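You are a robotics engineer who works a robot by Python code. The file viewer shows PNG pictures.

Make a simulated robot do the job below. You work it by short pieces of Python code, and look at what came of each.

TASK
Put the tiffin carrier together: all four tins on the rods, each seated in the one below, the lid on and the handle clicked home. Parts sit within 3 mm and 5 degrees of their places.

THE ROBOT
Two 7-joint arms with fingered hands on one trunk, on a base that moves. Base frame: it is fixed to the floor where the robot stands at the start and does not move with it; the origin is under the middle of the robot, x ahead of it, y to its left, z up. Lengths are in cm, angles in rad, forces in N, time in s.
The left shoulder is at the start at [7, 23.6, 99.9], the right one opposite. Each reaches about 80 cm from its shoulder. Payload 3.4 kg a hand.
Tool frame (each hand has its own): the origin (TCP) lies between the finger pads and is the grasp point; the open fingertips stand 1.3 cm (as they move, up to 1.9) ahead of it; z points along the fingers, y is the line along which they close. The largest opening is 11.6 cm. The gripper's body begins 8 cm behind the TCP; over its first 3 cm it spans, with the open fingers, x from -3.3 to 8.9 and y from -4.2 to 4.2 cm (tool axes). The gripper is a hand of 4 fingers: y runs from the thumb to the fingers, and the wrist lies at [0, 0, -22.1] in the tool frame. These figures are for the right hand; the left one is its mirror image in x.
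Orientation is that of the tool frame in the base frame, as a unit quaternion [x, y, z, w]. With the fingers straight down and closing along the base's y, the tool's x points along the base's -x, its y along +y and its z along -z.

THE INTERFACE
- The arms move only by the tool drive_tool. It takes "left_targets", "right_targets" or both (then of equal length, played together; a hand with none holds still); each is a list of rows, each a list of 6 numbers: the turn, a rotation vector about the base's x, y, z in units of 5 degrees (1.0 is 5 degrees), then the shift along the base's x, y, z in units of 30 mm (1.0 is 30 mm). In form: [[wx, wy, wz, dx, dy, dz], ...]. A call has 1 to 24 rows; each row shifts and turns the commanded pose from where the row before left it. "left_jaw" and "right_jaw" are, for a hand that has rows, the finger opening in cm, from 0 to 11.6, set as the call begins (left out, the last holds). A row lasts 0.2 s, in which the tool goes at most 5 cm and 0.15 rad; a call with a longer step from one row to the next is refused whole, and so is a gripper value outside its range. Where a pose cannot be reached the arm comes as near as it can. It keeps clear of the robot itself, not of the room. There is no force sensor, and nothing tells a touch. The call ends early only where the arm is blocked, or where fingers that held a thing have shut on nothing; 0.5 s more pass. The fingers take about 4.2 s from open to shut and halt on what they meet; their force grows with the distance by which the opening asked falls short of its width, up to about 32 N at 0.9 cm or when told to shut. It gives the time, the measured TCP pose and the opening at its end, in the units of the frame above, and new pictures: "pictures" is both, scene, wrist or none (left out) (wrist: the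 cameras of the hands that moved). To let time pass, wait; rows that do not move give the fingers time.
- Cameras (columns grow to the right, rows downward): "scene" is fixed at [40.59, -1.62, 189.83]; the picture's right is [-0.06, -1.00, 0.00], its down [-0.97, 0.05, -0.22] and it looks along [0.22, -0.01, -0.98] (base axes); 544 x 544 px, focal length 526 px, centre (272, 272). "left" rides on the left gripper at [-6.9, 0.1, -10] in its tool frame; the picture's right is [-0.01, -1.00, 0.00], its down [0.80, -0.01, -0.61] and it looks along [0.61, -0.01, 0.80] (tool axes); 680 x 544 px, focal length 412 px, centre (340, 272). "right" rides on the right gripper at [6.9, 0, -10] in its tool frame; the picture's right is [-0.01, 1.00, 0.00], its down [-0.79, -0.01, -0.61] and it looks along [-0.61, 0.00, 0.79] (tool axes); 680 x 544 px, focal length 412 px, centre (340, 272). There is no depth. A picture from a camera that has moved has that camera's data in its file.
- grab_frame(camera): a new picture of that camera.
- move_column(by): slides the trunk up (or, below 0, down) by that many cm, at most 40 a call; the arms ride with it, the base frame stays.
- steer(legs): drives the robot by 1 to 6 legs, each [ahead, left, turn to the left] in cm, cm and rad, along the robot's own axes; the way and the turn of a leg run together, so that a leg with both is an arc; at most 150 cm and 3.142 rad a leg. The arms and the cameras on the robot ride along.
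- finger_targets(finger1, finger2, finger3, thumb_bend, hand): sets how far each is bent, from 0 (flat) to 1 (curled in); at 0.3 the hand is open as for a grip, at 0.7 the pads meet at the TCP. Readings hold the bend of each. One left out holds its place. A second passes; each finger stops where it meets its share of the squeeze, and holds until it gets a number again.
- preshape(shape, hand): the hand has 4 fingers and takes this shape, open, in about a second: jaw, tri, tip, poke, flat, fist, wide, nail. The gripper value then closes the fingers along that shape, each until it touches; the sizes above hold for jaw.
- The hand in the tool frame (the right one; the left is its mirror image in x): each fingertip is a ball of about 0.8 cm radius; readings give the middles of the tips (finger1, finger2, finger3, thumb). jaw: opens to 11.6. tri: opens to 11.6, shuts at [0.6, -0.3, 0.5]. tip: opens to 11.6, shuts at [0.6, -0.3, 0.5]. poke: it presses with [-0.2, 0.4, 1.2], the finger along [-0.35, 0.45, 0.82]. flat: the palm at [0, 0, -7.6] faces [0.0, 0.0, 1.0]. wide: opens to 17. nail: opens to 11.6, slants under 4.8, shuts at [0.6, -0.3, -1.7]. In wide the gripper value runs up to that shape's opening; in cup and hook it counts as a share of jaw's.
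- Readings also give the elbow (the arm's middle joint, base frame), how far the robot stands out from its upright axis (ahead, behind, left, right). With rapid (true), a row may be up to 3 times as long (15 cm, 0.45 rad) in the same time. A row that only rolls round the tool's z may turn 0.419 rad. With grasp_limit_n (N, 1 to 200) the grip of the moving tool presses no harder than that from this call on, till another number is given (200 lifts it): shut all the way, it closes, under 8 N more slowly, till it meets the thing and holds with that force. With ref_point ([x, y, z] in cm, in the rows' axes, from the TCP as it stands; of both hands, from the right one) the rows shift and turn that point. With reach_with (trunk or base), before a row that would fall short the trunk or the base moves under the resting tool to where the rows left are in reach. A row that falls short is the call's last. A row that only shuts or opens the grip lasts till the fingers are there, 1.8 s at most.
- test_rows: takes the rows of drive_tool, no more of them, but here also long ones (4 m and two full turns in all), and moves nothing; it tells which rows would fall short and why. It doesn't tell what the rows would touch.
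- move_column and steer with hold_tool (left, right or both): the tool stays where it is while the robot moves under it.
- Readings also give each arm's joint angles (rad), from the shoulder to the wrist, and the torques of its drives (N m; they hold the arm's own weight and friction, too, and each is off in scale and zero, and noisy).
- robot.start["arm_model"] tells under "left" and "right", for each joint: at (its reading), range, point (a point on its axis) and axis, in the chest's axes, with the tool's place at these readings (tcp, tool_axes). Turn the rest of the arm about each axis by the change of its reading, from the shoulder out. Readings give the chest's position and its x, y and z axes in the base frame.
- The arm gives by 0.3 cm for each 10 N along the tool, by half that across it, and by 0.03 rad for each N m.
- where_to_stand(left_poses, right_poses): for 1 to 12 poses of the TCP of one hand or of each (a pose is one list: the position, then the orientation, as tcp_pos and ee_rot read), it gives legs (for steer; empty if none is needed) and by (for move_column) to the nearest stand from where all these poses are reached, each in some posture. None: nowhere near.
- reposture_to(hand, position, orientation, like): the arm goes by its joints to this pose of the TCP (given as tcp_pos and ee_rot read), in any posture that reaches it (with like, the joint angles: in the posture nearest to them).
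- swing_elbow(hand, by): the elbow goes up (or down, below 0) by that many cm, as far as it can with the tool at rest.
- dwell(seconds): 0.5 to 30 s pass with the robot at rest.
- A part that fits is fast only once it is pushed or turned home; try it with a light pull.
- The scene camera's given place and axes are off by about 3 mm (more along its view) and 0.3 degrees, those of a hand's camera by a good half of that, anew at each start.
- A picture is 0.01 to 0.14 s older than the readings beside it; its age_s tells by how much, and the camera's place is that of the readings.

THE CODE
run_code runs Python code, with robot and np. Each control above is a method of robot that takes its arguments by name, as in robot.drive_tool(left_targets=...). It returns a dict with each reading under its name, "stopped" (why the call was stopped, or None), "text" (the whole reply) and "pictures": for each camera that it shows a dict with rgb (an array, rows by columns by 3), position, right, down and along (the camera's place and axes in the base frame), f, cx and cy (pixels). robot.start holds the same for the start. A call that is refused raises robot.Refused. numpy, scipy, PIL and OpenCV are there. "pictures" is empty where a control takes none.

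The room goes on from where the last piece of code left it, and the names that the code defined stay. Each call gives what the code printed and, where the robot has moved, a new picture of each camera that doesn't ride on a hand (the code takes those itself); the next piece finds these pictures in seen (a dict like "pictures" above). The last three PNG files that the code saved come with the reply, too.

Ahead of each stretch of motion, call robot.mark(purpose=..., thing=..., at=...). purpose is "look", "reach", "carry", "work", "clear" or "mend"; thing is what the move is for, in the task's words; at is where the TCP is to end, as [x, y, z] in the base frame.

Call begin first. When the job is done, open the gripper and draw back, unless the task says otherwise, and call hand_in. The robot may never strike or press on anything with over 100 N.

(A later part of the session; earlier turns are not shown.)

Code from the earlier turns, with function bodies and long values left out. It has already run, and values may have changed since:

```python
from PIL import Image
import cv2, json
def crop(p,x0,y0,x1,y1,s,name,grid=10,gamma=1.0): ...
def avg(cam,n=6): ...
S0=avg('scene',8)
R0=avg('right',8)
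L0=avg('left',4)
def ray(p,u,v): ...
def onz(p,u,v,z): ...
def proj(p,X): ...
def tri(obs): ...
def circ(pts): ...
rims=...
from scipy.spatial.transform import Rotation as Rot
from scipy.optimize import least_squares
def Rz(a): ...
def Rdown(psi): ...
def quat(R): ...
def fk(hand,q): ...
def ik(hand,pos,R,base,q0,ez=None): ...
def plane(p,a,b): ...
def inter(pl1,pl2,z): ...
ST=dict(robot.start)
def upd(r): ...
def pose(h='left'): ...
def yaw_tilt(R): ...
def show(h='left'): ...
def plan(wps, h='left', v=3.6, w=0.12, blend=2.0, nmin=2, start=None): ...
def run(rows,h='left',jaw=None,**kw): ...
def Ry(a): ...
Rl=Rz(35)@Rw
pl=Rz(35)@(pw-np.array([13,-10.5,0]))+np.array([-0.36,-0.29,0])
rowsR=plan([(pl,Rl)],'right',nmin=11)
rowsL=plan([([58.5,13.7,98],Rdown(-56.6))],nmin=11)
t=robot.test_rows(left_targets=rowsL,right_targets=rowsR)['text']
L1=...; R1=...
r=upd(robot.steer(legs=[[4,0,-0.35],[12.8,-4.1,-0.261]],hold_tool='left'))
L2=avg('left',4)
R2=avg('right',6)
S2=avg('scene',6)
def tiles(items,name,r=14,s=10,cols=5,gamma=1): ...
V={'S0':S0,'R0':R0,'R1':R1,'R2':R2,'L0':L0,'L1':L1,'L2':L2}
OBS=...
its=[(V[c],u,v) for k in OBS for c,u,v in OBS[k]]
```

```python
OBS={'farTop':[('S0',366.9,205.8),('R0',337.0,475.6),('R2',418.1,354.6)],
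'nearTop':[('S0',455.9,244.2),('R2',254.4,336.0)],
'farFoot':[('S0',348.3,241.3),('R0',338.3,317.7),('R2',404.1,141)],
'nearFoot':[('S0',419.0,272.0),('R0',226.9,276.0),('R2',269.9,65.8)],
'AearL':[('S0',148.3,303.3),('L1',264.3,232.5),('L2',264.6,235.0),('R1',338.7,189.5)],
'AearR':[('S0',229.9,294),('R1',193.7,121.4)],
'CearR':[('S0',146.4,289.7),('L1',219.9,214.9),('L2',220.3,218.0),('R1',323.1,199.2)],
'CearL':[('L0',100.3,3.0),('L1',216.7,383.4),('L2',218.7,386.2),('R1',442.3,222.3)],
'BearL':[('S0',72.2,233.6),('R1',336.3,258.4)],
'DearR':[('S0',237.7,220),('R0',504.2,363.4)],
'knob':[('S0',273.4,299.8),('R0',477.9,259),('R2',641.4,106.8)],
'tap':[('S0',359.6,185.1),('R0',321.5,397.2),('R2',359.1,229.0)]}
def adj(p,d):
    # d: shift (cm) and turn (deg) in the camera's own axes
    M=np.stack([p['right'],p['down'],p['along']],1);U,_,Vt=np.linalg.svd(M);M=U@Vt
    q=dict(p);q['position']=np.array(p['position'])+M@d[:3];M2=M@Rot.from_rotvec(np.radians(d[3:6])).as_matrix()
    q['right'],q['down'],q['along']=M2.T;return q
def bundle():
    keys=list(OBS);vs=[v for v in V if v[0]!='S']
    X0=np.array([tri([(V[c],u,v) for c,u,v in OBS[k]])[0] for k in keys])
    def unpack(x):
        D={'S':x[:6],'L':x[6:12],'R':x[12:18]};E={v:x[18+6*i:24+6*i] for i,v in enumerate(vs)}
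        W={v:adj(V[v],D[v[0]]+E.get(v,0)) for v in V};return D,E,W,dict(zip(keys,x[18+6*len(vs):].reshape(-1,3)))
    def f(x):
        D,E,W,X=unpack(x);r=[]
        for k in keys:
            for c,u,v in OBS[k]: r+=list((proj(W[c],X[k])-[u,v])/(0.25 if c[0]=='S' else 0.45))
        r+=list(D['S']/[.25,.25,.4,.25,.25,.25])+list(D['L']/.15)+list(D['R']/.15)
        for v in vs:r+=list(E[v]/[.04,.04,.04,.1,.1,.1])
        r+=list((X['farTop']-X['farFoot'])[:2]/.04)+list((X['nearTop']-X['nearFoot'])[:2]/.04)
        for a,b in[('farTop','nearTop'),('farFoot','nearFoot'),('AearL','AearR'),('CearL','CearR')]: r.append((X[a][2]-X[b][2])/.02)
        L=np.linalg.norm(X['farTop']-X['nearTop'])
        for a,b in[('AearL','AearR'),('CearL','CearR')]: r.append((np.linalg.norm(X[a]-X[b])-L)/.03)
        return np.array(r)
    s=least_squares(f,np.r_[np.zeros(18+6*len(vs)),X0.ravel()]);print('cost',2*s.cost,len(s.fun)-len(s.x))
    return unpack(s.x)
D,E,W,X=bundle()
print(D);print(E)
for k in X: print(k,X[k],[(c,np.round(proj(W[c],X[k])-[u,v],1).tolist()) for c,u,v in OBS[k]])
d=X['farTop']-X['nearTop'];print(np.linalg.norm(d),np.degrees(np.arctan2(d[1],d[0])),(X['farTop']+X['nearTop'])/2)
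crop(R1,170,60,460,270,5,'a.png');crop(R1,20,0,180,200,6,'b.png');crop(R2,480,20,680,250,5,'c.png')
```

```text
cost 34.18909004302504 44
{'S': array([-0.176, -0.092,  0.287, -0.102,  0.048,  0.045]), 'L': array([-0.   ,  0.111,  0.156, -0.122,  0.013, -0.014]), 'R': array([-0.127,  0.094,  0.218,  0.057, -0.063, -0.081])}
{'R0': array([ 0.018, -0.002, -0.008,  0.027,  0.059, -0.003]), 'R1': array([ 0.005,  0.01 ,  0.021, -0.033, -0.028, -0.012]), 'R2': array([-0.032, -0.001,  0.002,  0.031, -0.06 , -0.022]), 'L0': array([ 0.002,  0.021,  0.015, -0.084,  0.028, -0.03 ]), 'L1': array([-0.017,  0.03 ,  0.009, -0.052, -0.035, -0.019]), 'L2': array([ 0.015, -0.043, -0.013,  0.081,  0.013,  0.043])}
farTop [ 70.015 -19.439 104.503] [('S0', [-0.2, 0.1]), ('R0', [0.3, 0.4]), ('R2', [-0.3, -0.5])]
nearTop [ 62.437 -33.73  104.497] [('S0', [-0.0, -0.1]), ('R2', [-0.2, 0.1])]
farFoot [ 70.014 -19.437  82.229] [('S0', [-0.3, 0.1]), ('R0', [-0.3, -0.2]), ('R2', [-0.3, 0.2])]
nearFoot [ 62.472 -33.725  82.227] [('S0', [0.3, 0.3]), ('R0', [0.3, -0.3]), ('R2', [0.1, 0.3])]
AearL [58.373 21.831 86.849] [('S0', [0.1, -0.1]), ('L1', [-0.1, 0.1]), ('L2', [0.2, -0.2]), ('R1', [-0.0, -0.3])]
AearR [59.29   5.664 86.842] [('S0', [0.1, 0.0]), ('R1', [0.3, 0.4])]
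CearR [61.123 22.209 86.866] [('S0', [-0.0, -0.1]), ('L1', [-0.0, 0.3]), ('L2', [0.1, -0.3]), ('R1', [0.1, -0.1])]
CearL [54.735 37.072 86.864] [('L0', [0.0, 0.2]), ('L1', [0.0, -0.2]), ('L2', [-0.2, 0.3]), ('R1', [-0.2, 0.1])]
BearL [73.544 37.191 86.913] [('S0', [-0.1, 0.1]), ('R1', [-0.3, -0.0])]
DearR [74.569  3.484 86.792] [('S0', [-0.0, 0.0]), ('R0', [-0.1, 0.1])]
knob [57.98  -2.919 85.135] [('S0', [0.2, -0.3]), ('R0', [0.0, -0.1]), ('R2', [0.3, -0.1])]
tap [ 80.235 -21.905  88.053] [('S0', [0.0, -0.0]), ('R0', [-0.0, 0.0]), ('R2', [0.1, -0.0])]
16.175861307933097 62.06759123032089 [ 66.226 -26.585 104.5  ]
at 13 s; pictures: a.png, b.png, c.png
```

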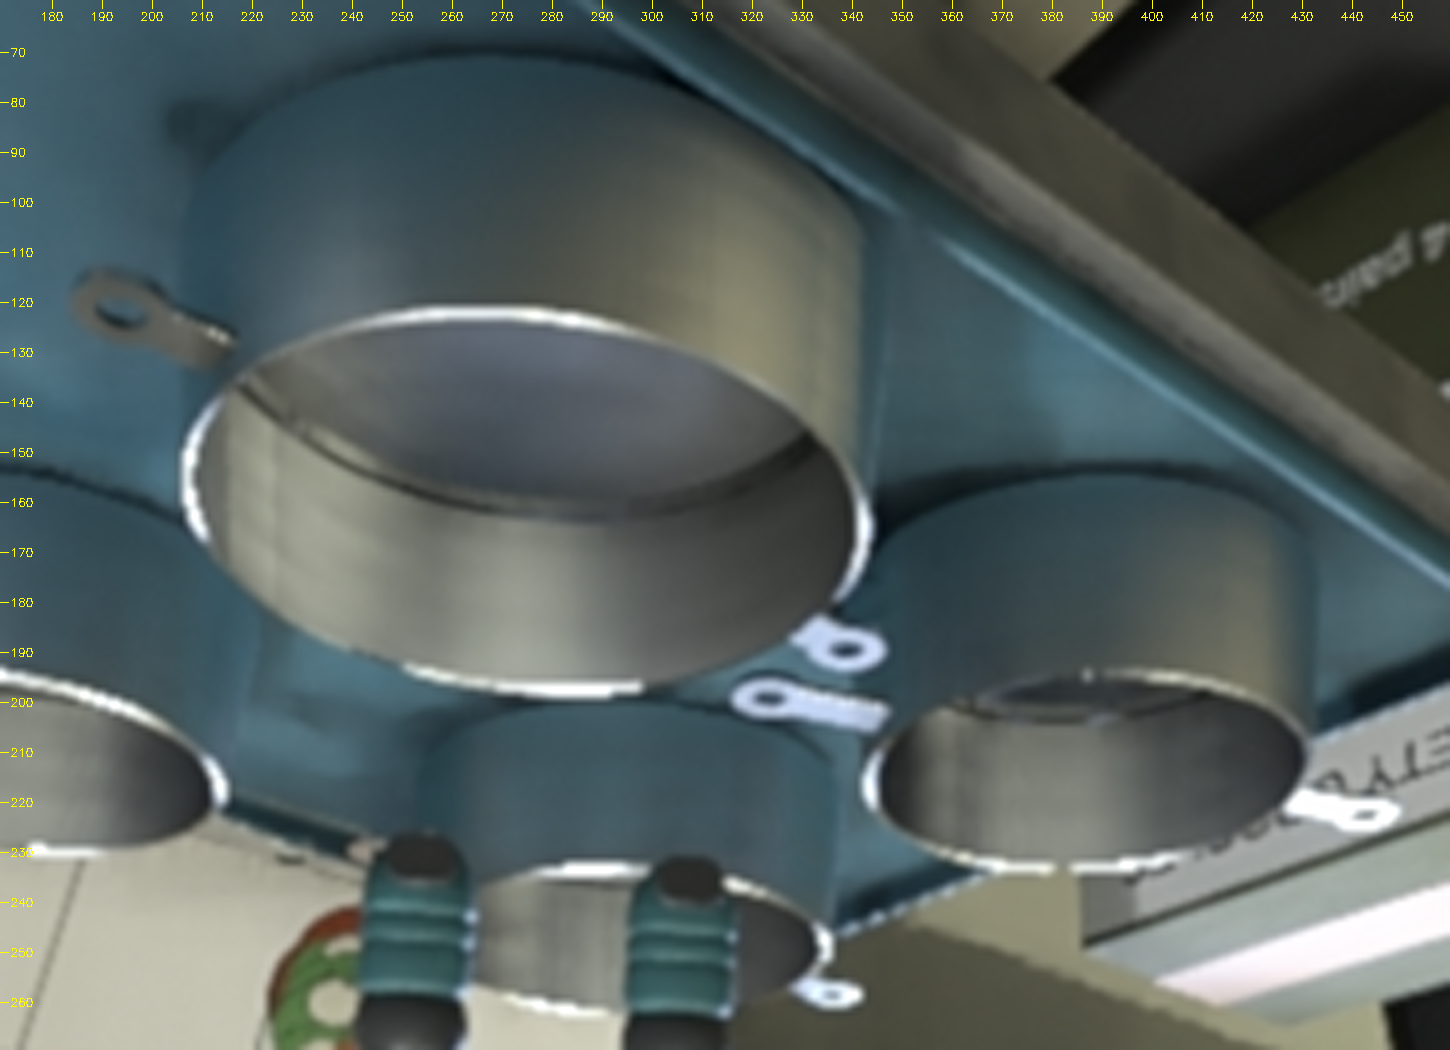

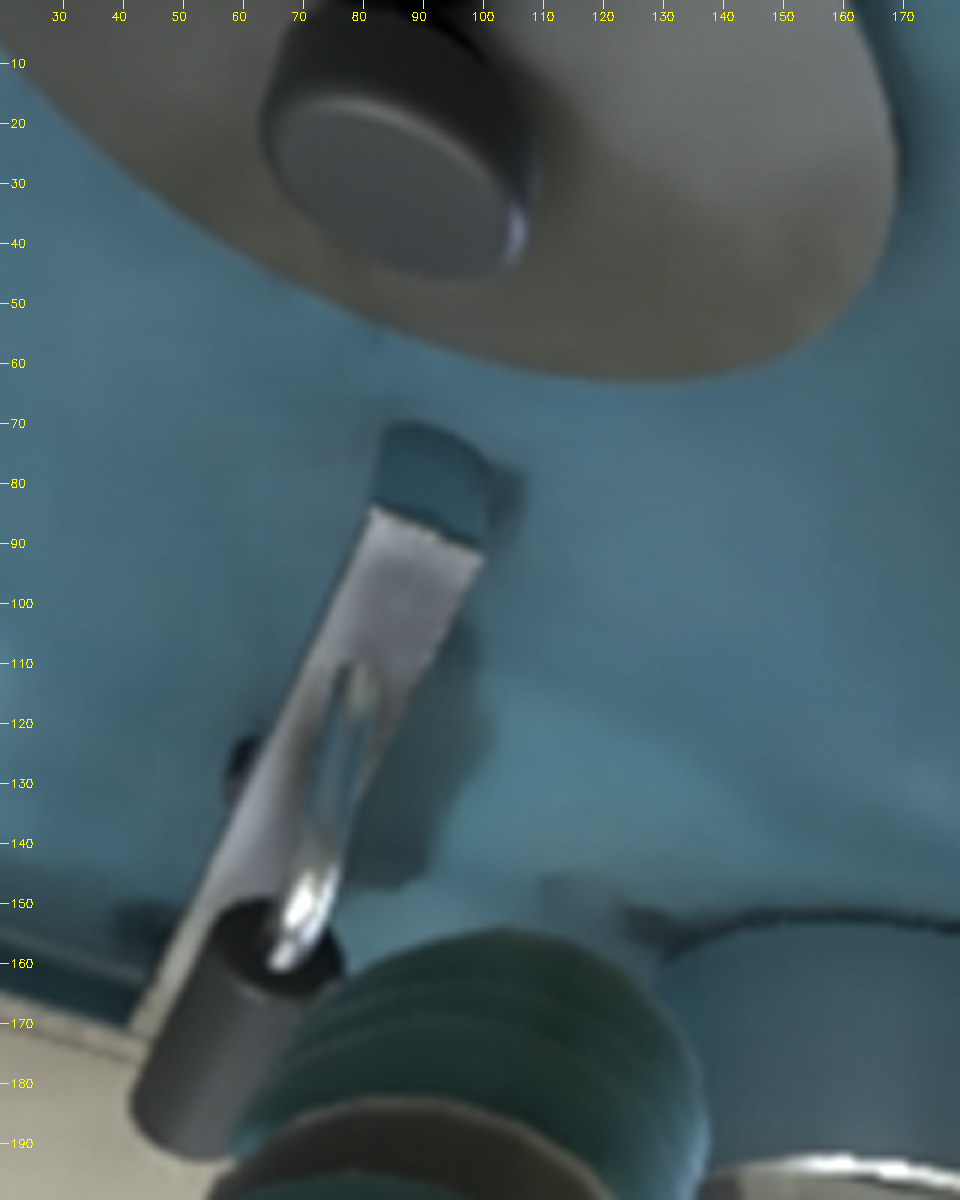

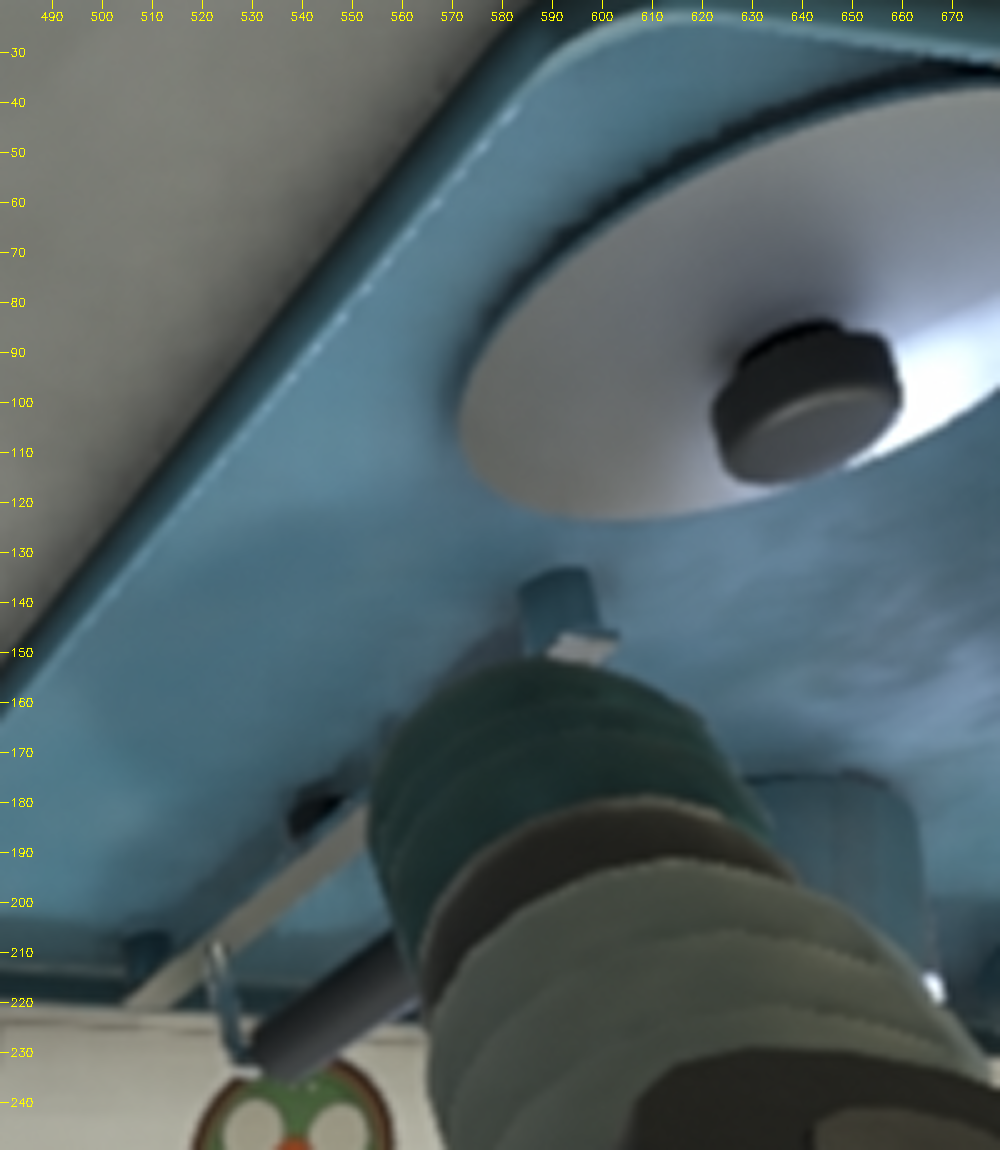

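```python
def fitcirc(obs,x0):
    def f(x): return [np.linalg.norm(onz(p,u,v,x[2])[:2]-x[:2])-x[3] for p,u,v in obs]
    s=least_squares(f,x0);return s.x,np.abs(s.fun).max()
o=[(W['R1'],*q) for q in [(206.3,154),(265,121),(344,166),(285,198.5)]]+[(W['L2'],*q) for q in [(201,92),(457.7,104),(337,228.7)]]+[(W['S0'],*q) for q in rims['A']]
print('A rim',fitcirc(o,[58.8,13.7,87.5,6.3]))
o=[(W['R1'],*q) for q in [(342.7,217),(394,194),(431,211),(382,233.7)]]+[(W['L2'],*q) for q in [(205,261),(292.6,327),(227,371)]]+[(W['S0'],*q) for q in rims['C']]
print('C rim',fitcirc(o,[58,29.6,87.5,5.3]))
o=[(W['R2'],*q) for q in [(345,153.7),(417,100),(346,53.5)]]+[(W['R0'],*q) for q in [(287,335),(232.5,294),(334.5,297)]]+[(W['S0'],*q) for q in [(351.3,256),(383,225),(416.8,257),(386,288.7)]]
print('base rim',fitcirc(o,[66,-26.6,83,6.8]))
def circle(c,r,R=np.eye(3),n=90):
    a=np.linspace(0,2*np.pi,n);return np.array(c)+(R@np.stack([r*np.cos(a),r*np.sin(a),0*a])).T
def overlay(p,curves,box,s,name,gamma=1,flip=False):
    a=crop(p,*box,s,None,grid=0 if flip else 20,gamma=gamma)
    for i,c in enumerate(curves):
        for u,v in np.atleast_2d(proj(p,c)):
            if abs(u)<2e3 and abs(v)<2e3: cv2.circle(a,(int((u-box[0]+.5)*s),int((v-box[1]+.5)*s)),1,[(255,0,0),(0,255,0),(255,0,255),(0,200,255)][i%4],-1)
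    Image.fromarray(a[::-1,::-1] if flip else a).save(name)
T={}
def tin(a,b):
    d=a-b;return (a+b)/2,np.degrees(np.arctan2(d[1],d[0]))
T['A']=tin(X['AearL'],X['AearR']);T['C']=tin(X['CearL'],X['CearR'])
T['B']=tin(onz(W['S0'],72.2,233.6,86.86),onz(W['S0'],151.7,225,86.86));T['D']=tin(onz(W['S0'],158.9,215.3,86.86),onz(W['S0'],237.7,220,86.86))
print(T)
cA=T['A'][0];cC=T['C'][0]
overlay(W['R1'],[circle([*cA[:2],87.6],6.3),circle([*cA[:2],83.1],6.3),circle([*cC[:2],87.6],5.3),circle([*cC[:2],83.1],5.3)],(170,60,460,270),5,'a.png')
overlay(W['L2'],[circle([*cA[:2],87.6],6.3),circle([*cA[:2],83.1],6.2),circle([*cC[:2],87.6],5.3),circle([*cC[:2],83.1],5.3)],(140,0,480,400),3,'b.png')
overlay(W['R2'],[circle([66.23,-26.58,82],6.8),circle([66.23,-26.58,82.9],6.8)],(240,30,440,170),6,'c.png')
```

```text
A rim (array([58.838, 13.765, 87.451,  6.316]), np.float64(0.12443463799637566))
C rim (array([57.932, 29.621, 87.466,  5.267]), np.float64(0.08284943358807251))
base rim (array([ 66.259, -26.668,  82.609,   6.81 ]), np.float64(0.12404808520975141))
{'A': (array([58.832, 13.748, 86.845]), np.float64(93.24309804434922)), 'C': (array([57.929, 29.64 , 86.865]), np.float64(113.2566335738253)), 'B': (array([74.031, 29.12 , 86.86 ]), np.float64(93.21747126538668)), 'D': (array([75.517, 11.513, 86.86 ]), np.float64(83.16536563794))}
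at 13 s; pictures: a.png, b.png, c.png
```

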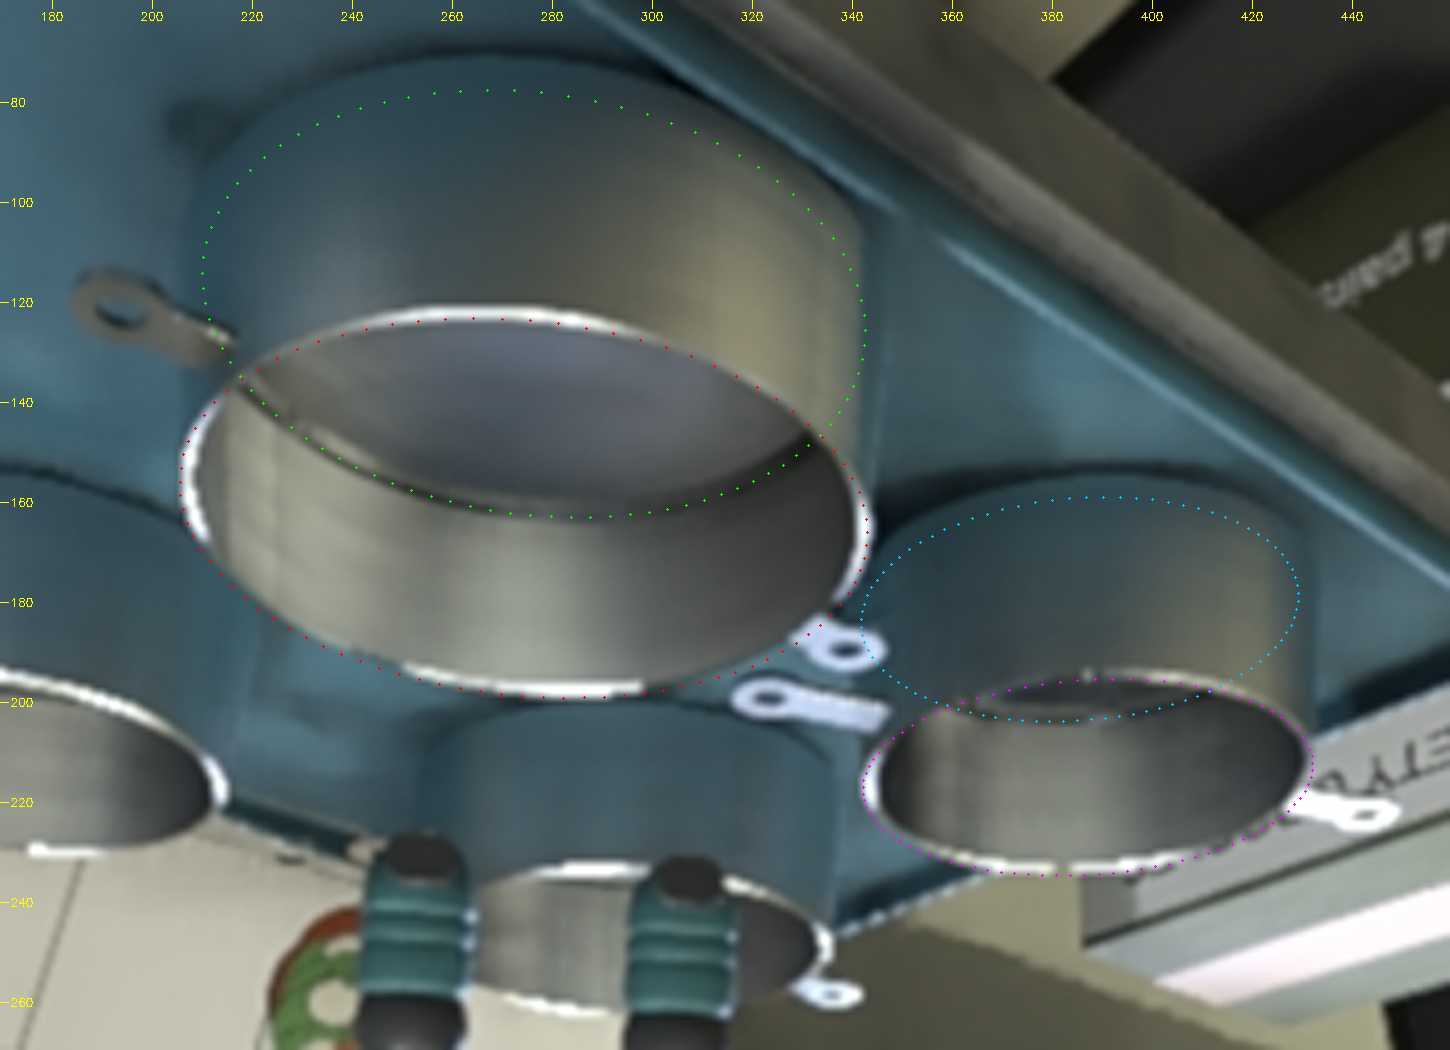

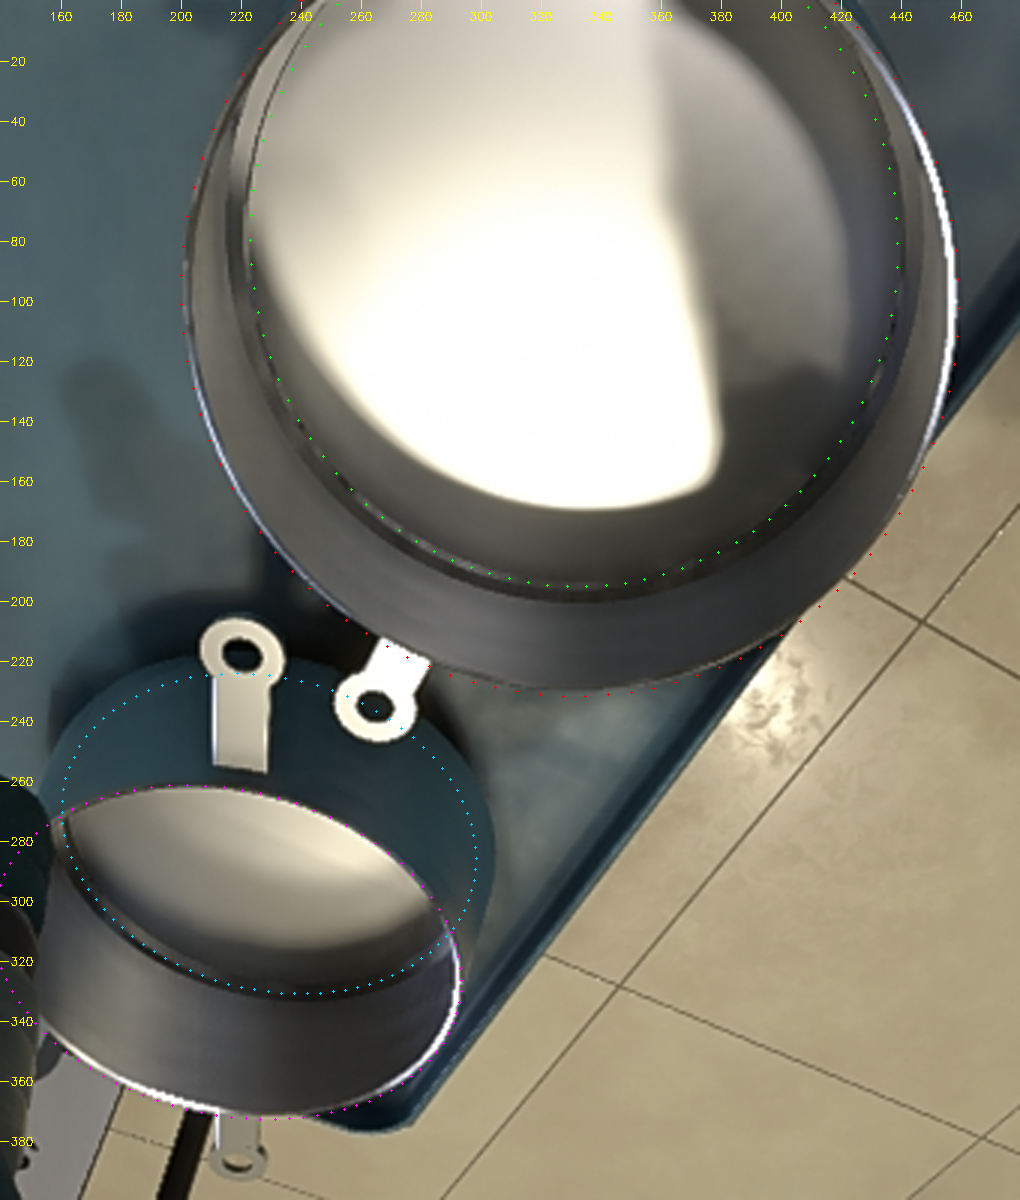

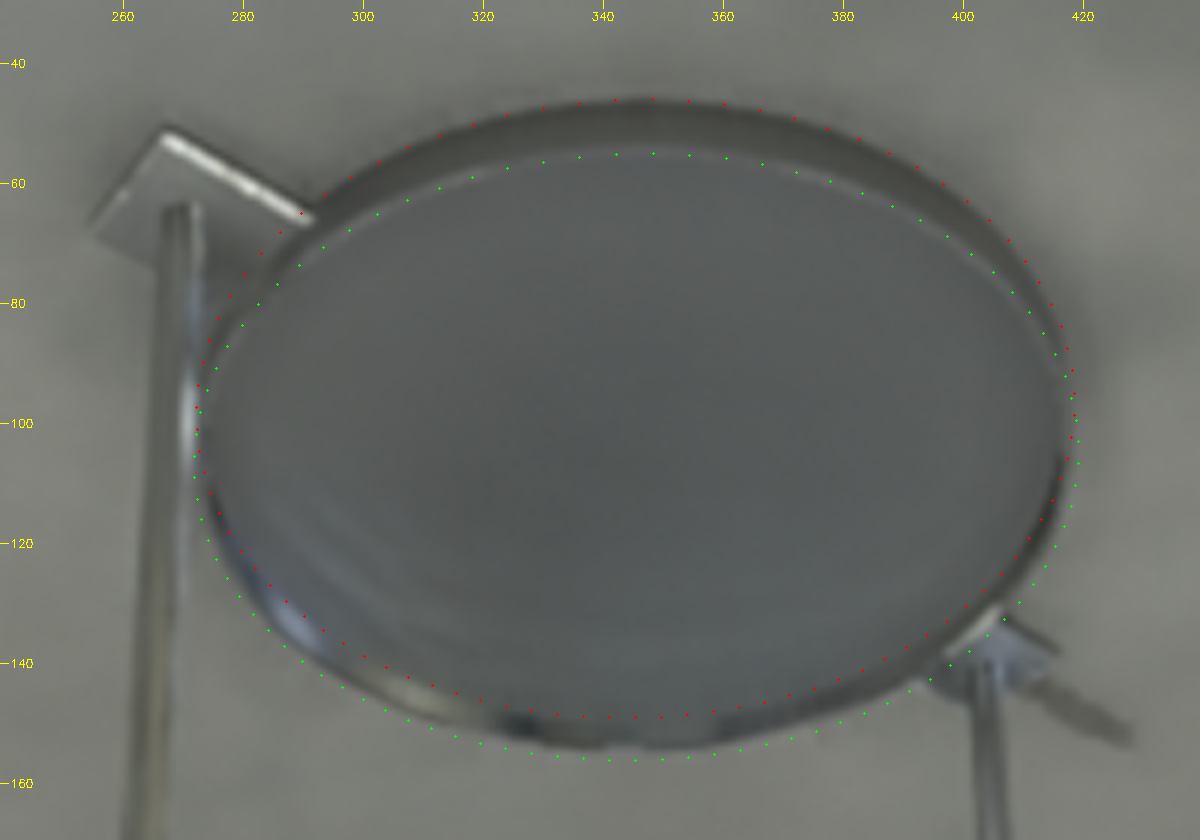

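```python
c,a=T['A'];g=[c[0],c[1],86.1]
robot.mark(purpose='reach',thing='largest tin',at=g)
r=upd(robot.preshape(shape='wide',hand='left'));print(ST['left_fingertips'],ST['left_grip_width'])
r=run(plan([([c[0],c[1],92],Rdown(a-150)),(g,None)],v=2.5),jaw=14.5)
print(ST['left_fingertips'])
def look(n=4):
    return adj(avg('scene',n),D['S']),adj(avg('left',n),D['L']),adj(avg('right',n),D['R']+E['R2'])
S,L,Rr=look();crop(L,0,0,680,544,2,'a.png',grid=20)
```

```text
[[-1.94, 9.07, -1.08], [1.84, 9.19, -1.13], [1.89, -9.07, -1.13], [-1.93, -9.37, -1.39]] 16.72
t 16.3 left [58.7  13.74 86.2 ] (np.float64(-56.8732573852282), array([-0.193,  0.365,  0.   ])) w 14.7 elbow [35.64, 32.34, 116.34] q [1.733, 2.182, -2.089, 2.269, -1.89, 1.339, -1.799] tau [-1.18, -1.26, 4.17, 1.07, -0.31, -0.03, 0.15]
[[-1.94, 8.1, -0.49], [1.92, 8.11, -0.44], [1.92, -8.09, -0.5], [-1.82, -8.28, -0.54]]
at 16 s; pictures: scene, a.png
```

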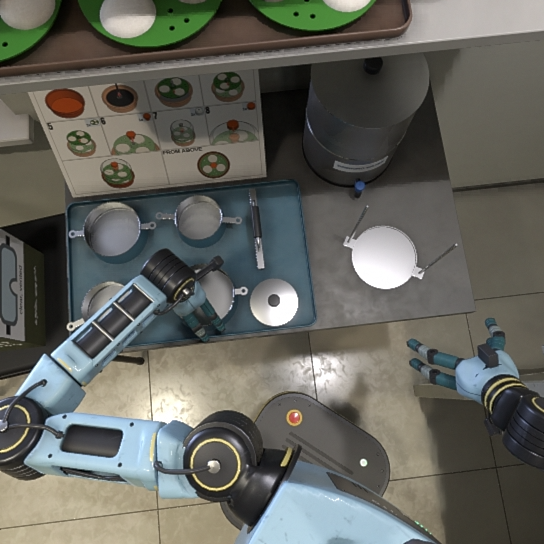

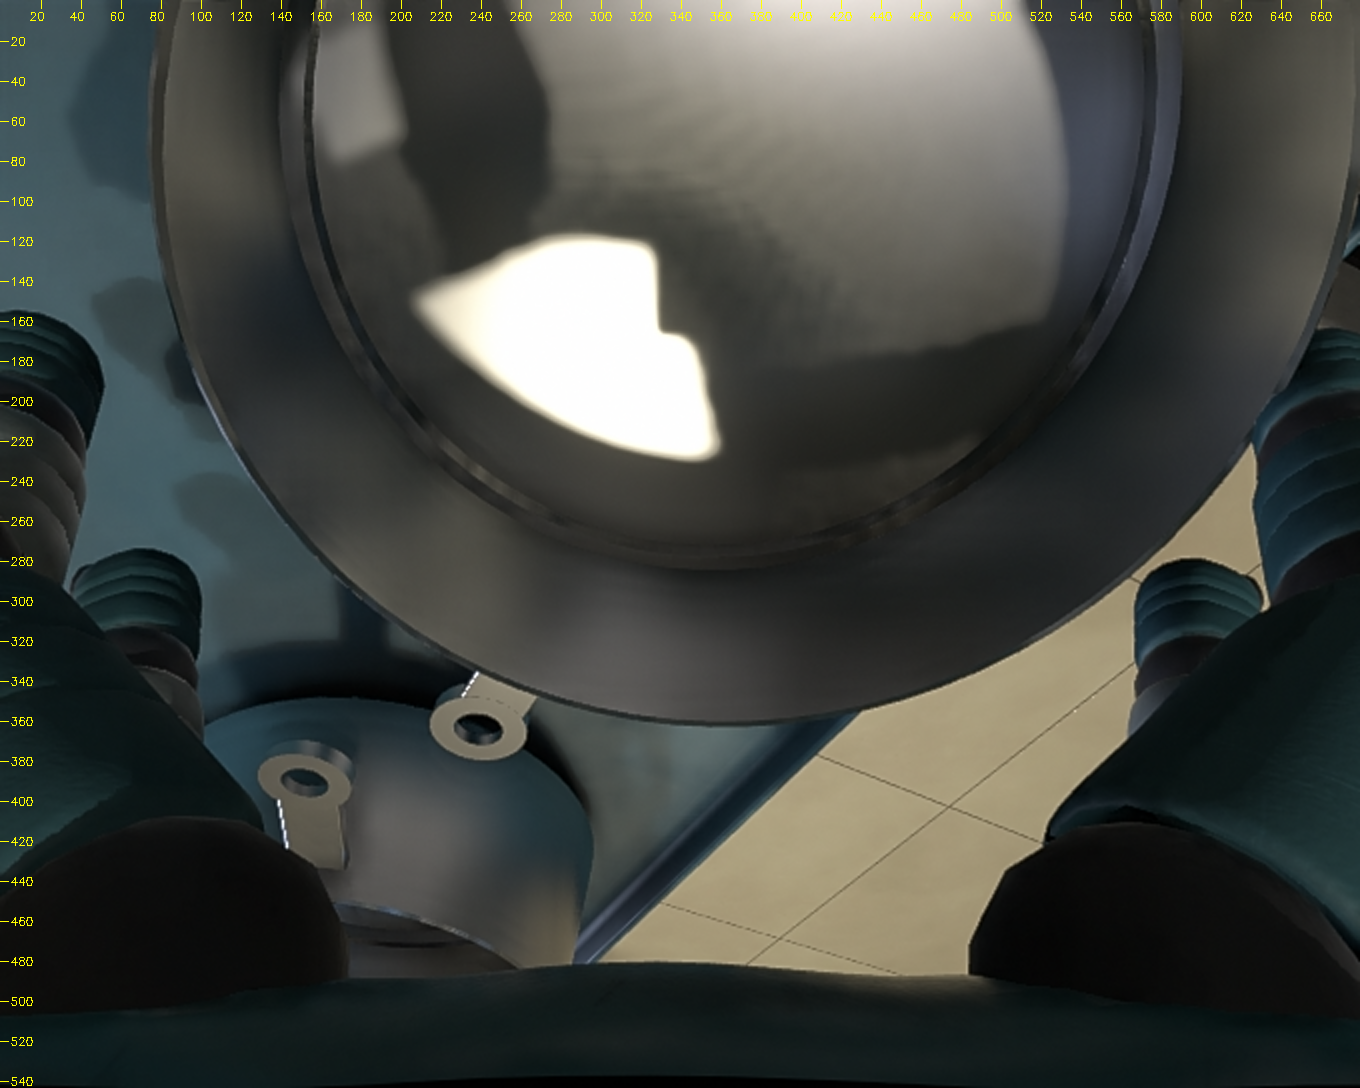

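```python
crop(S,50,230,310,360,6,'a.png');crop(S2,50,230,310,360,6,'b.png')
print(onz(L,238.5,363.5,86.9),onz(L,151.5,388.5,86.9),onz(S,243,291,86.86))
print(circ([onz(L,*q,87.46) for q in [(74,60),(100,201),(160,280),(240,336),(360,362),(480,338),(580,273),(640,197),(675,110)]]))
print(L['position'],L['along'])
rows=plan([([c[0],c[1],92],Rdown(a-150)),(g,None)],v=2.5,start=(np.array([58.44,13.65,98.2]),Rdown(-56.7)));print(np.array(rows))
print(r['text'])
```

```text
[59.213 19.171 86.9  ] [61.223 22.095 86.9  ] [59.752  3.061 86.86 ]
(array([59.616, 11.075]), np.float64(6.273263492639899), np.float64(0.025010419185030452))
[62.459  8.252 96.103] [-0.34   0.501 -0.796]
[[ 0.     0.    -0.002  0.019  0.005 -0.298]
 [ 0.     0.    -0.003  0.037  0.009 -0.597]
 [ 0.     0.    -0.004  0.041  0.01  -0.746]
 [ 0.     0.    -0.002  0.025  0.006 -0.747]
 [ 0.     0.     0.     0.008  0.002 -0.747]
 [ 0.     0.     0.     0.001  0.    -0.598]
 [ 0.     0.     0.     0.     0.    -0.299]]
t: 16.3
left_tcp_pos: [58.7, 13.74, 86.2]
left_ee_rot: [0.476, 0.879, -0.003, -0.002]
left_grip_width: 14.7
left_shape: wide
left_bend: [0.14, 0.14, 0.14, 0.31]
left_fingertips: [[-1.94, 8.1, -0.49], [1.92, 8.11, -0.44], [1.92, -8.09, -0.5], [-1.82, -8.28, -0.54]]
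left_joint angles: [1.733, 2.182, -2.089, 2.269, -1.89, 1.339, -1.799]
left_joint torques: [-1.18, -1.26, 4.17, 1.07, -0.31, -0.03, 0.15]
left_elbow: [35.64, 32.34, 116.34]
right_tcp_pos: [45.8, -31.42, 104.72]
right_ee_rot: [-0.096, 0.95, 0.032, 0.295]
right_grip_width: 11.6
right_shape: jaw
right_bend: [0.3, 0.3, 0.3, 0.3]
right_fingertips: [[1.91, 6.61, 0.51], [-1.88, 6.49, 0.58], [-1.95, -6.61, 0.57], [1.89, -6.57, 0.49]]
right_joint angles: [-0.949, 2.56, 1.152, 2.328, -1.772, 0.813, 2.628]
right_joint torques: [9.16, -0.74, 5.35, -1.51, -0.29, -0.18, 0.04]
right_elbow: [14.39, -55.6, 133.1]
left joints allow a turn about the tool's z of: [1.222, -5.061]
trunk travel left (down, up): [-70.5, 23.5]
robot x, y, heading: [13.36, -9.74, -0.618]
stands out: [46.3, 26.3, 55.2, 43.2]
chest position: [13.45, -10.08, 119.73]
chest axes: [[0.8162, -0.5777, -0.0013], [0.5777, 0.8162, -0.0011], [0.0017, 0.0002, 1.0]]
at 16 s; pictures: a.png, b.png
```

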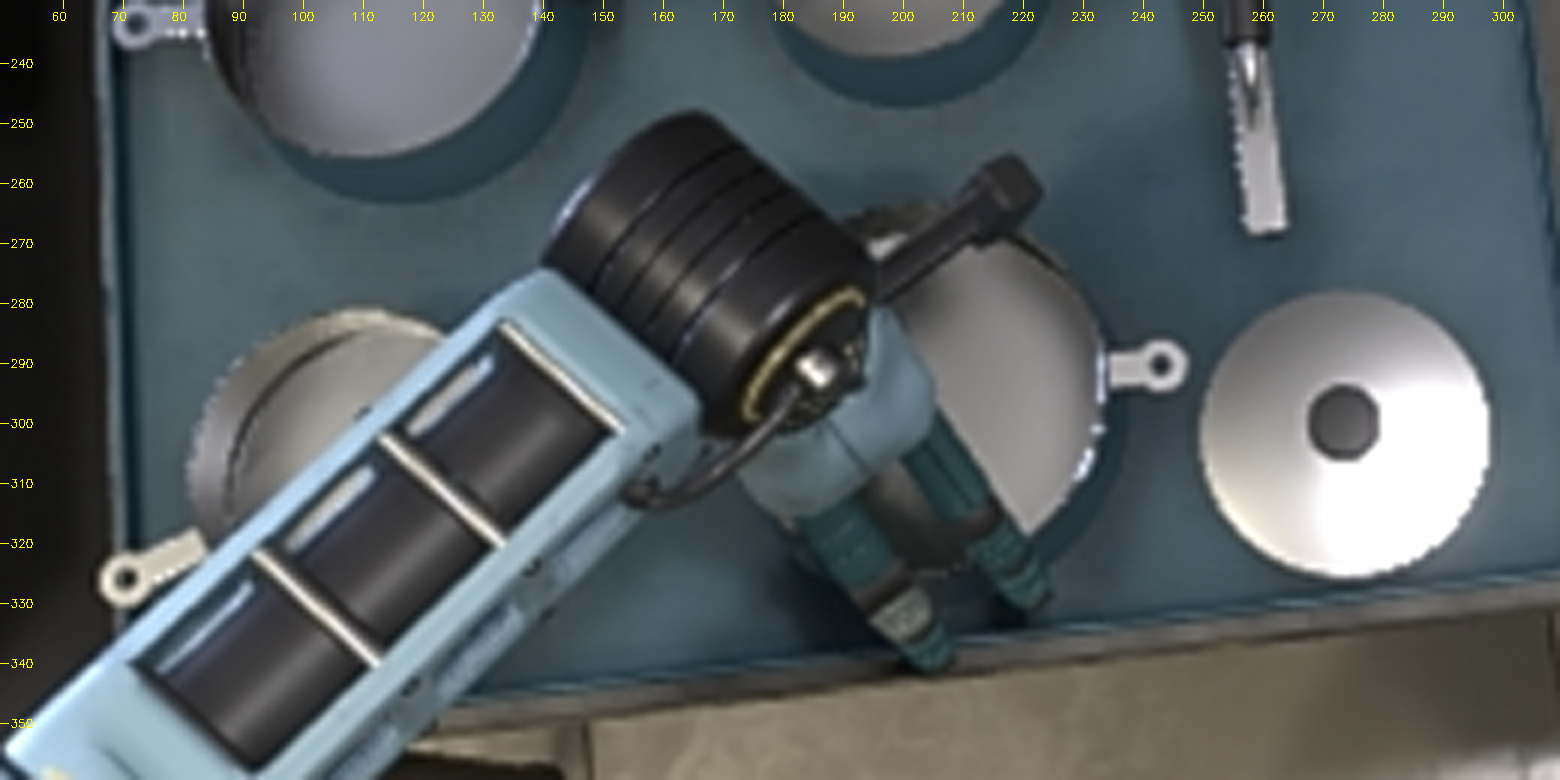

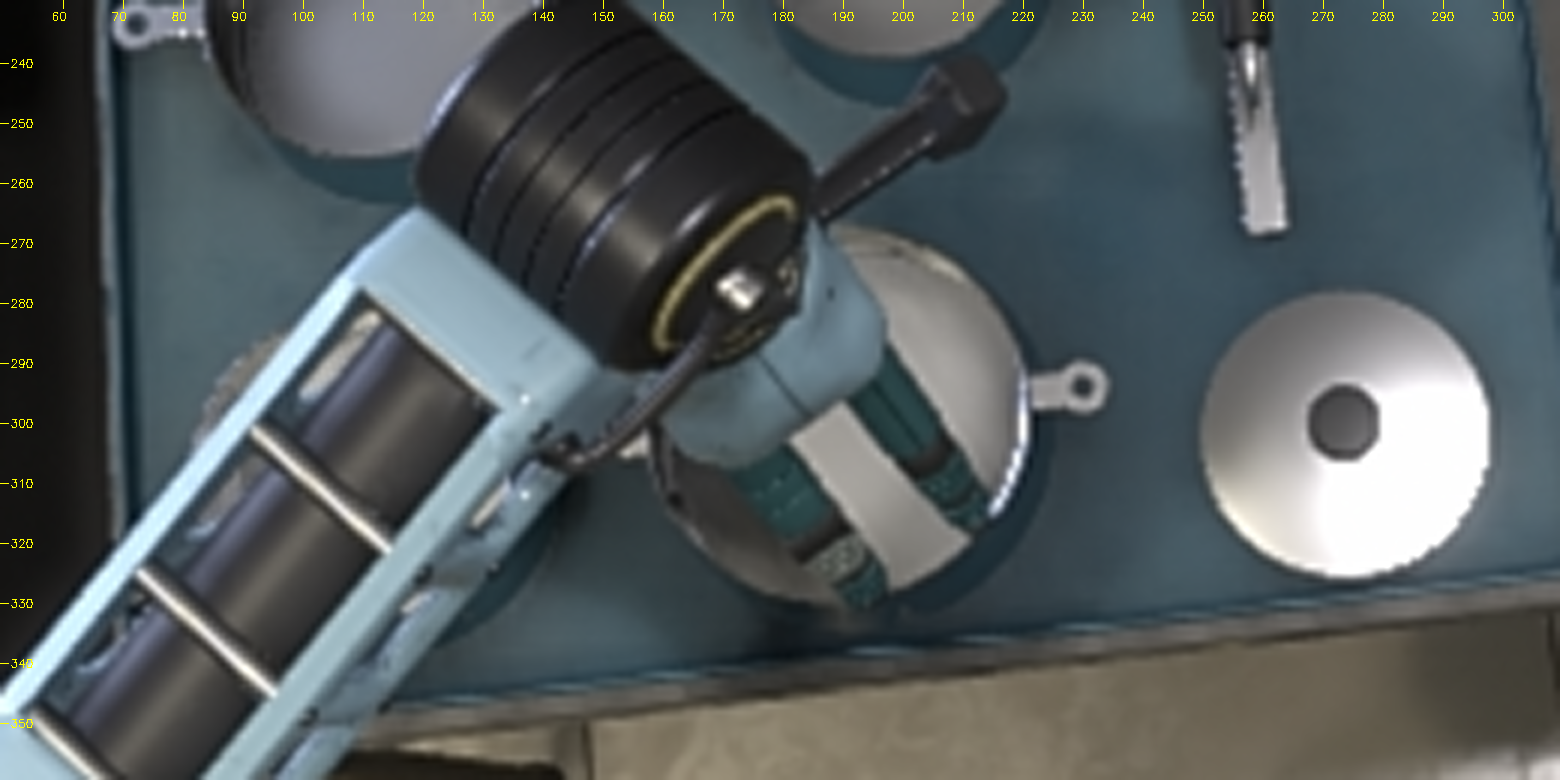

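```python
e1=onz(L,238.5,363.5,86.9);e2=onz(S,242.9,290.2,86.86);c,a=tin(e1,e2);print(c,a,np.linalg.norm(e1-e2))
g=[59.58,11.1,86.1]
robot.mark(purpose='mend',thing='largest tin',at=g)
r=run(plan([(g,Rdown(a-150))],v=1.5))
S,L,Rr=look();crop(L,0,0,680,544,2,'a.png',grid=20)
```

```text
[59.564 11.123 86.88 ] 92.49324204728735 16.112777786608895
t 18.3 left [59.64 11.16 85.92] (np.float64(-57.38557540624269), array([-0.01 , -0.256,  0.   ])) w 14.63 elbow [38.37, 31.96, 116.37] q [1.744, 2.075, -2.117, 2.267, -1.901, 1.323, -1.7] tau [0.89, -2.21, 4.54, 2.09, 0.14, -0.01, 0.15]
at 18 s; pictures: scene, a.png
```

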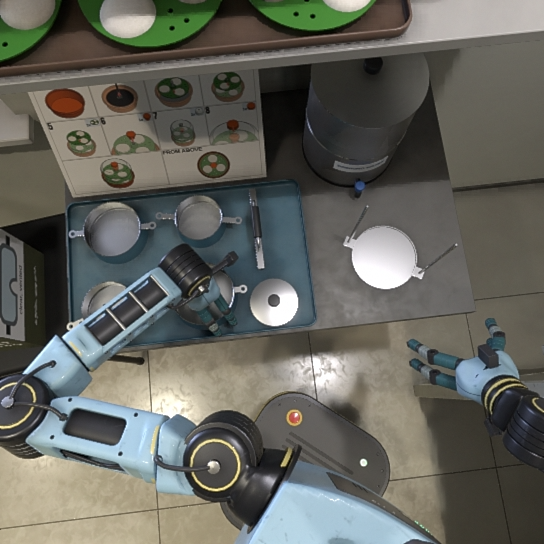

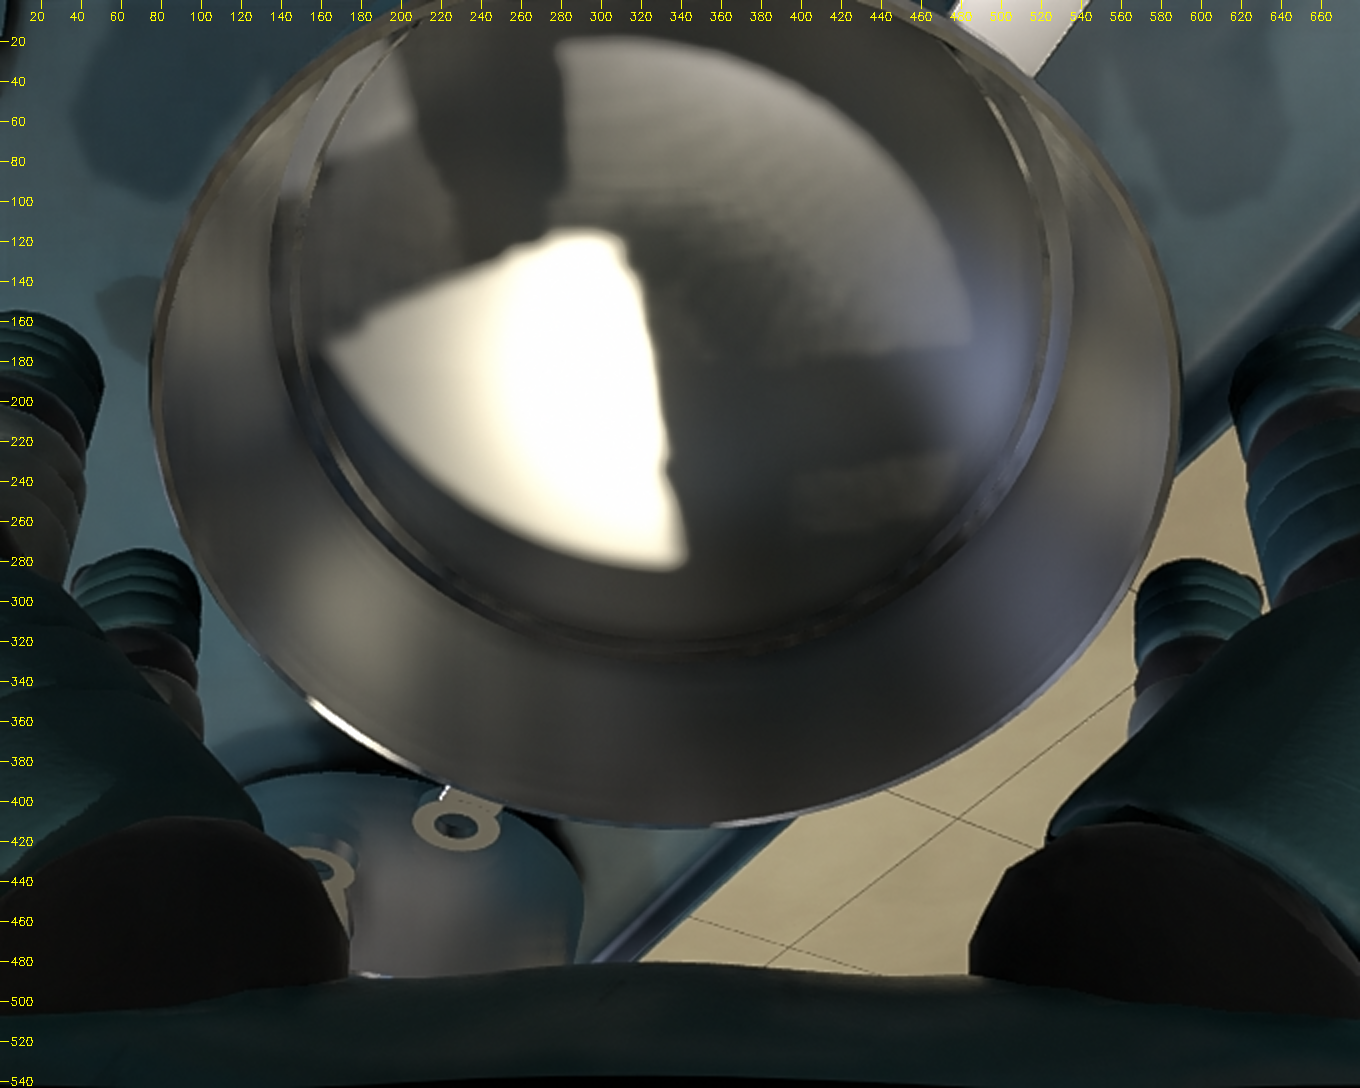

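```python
Lpre=L;ppre=pose()
robot.mark(purpose='reach',thing='largest tin',at=g)
r=run([[0]*6],jaw=0,grasp_limit_n=14);print(ST['left_fingertips'],ST['left_bend'])
S,L,Rr=look();crop(L,0,0,680,544,2,'a.png',grid=20)
```

```text
t 19.9 left [59.71 11.   86.16] (np.float64(-57.38557540624269), array([ 0.082, -0.567,  0.   ])) w 13.28 elbow [38.37, 31.96, 116.37] q [1.744, 2.075, -2.112, 2.271, -1.902, 1.328, -1.698] tau [-0.47, -1.94, 3.59, 1.28, 0.18, -0.17, 0.17]
[[-1.89, 7.23, 0.11], [1.89, 7.08, 0.1], [1.88, -7.14, 0.12], [-1.82, -7.13, 0.11]] [0.24, 0.24, 0.25, 0.32]
at 20 s; pictures: scene, a.png
```

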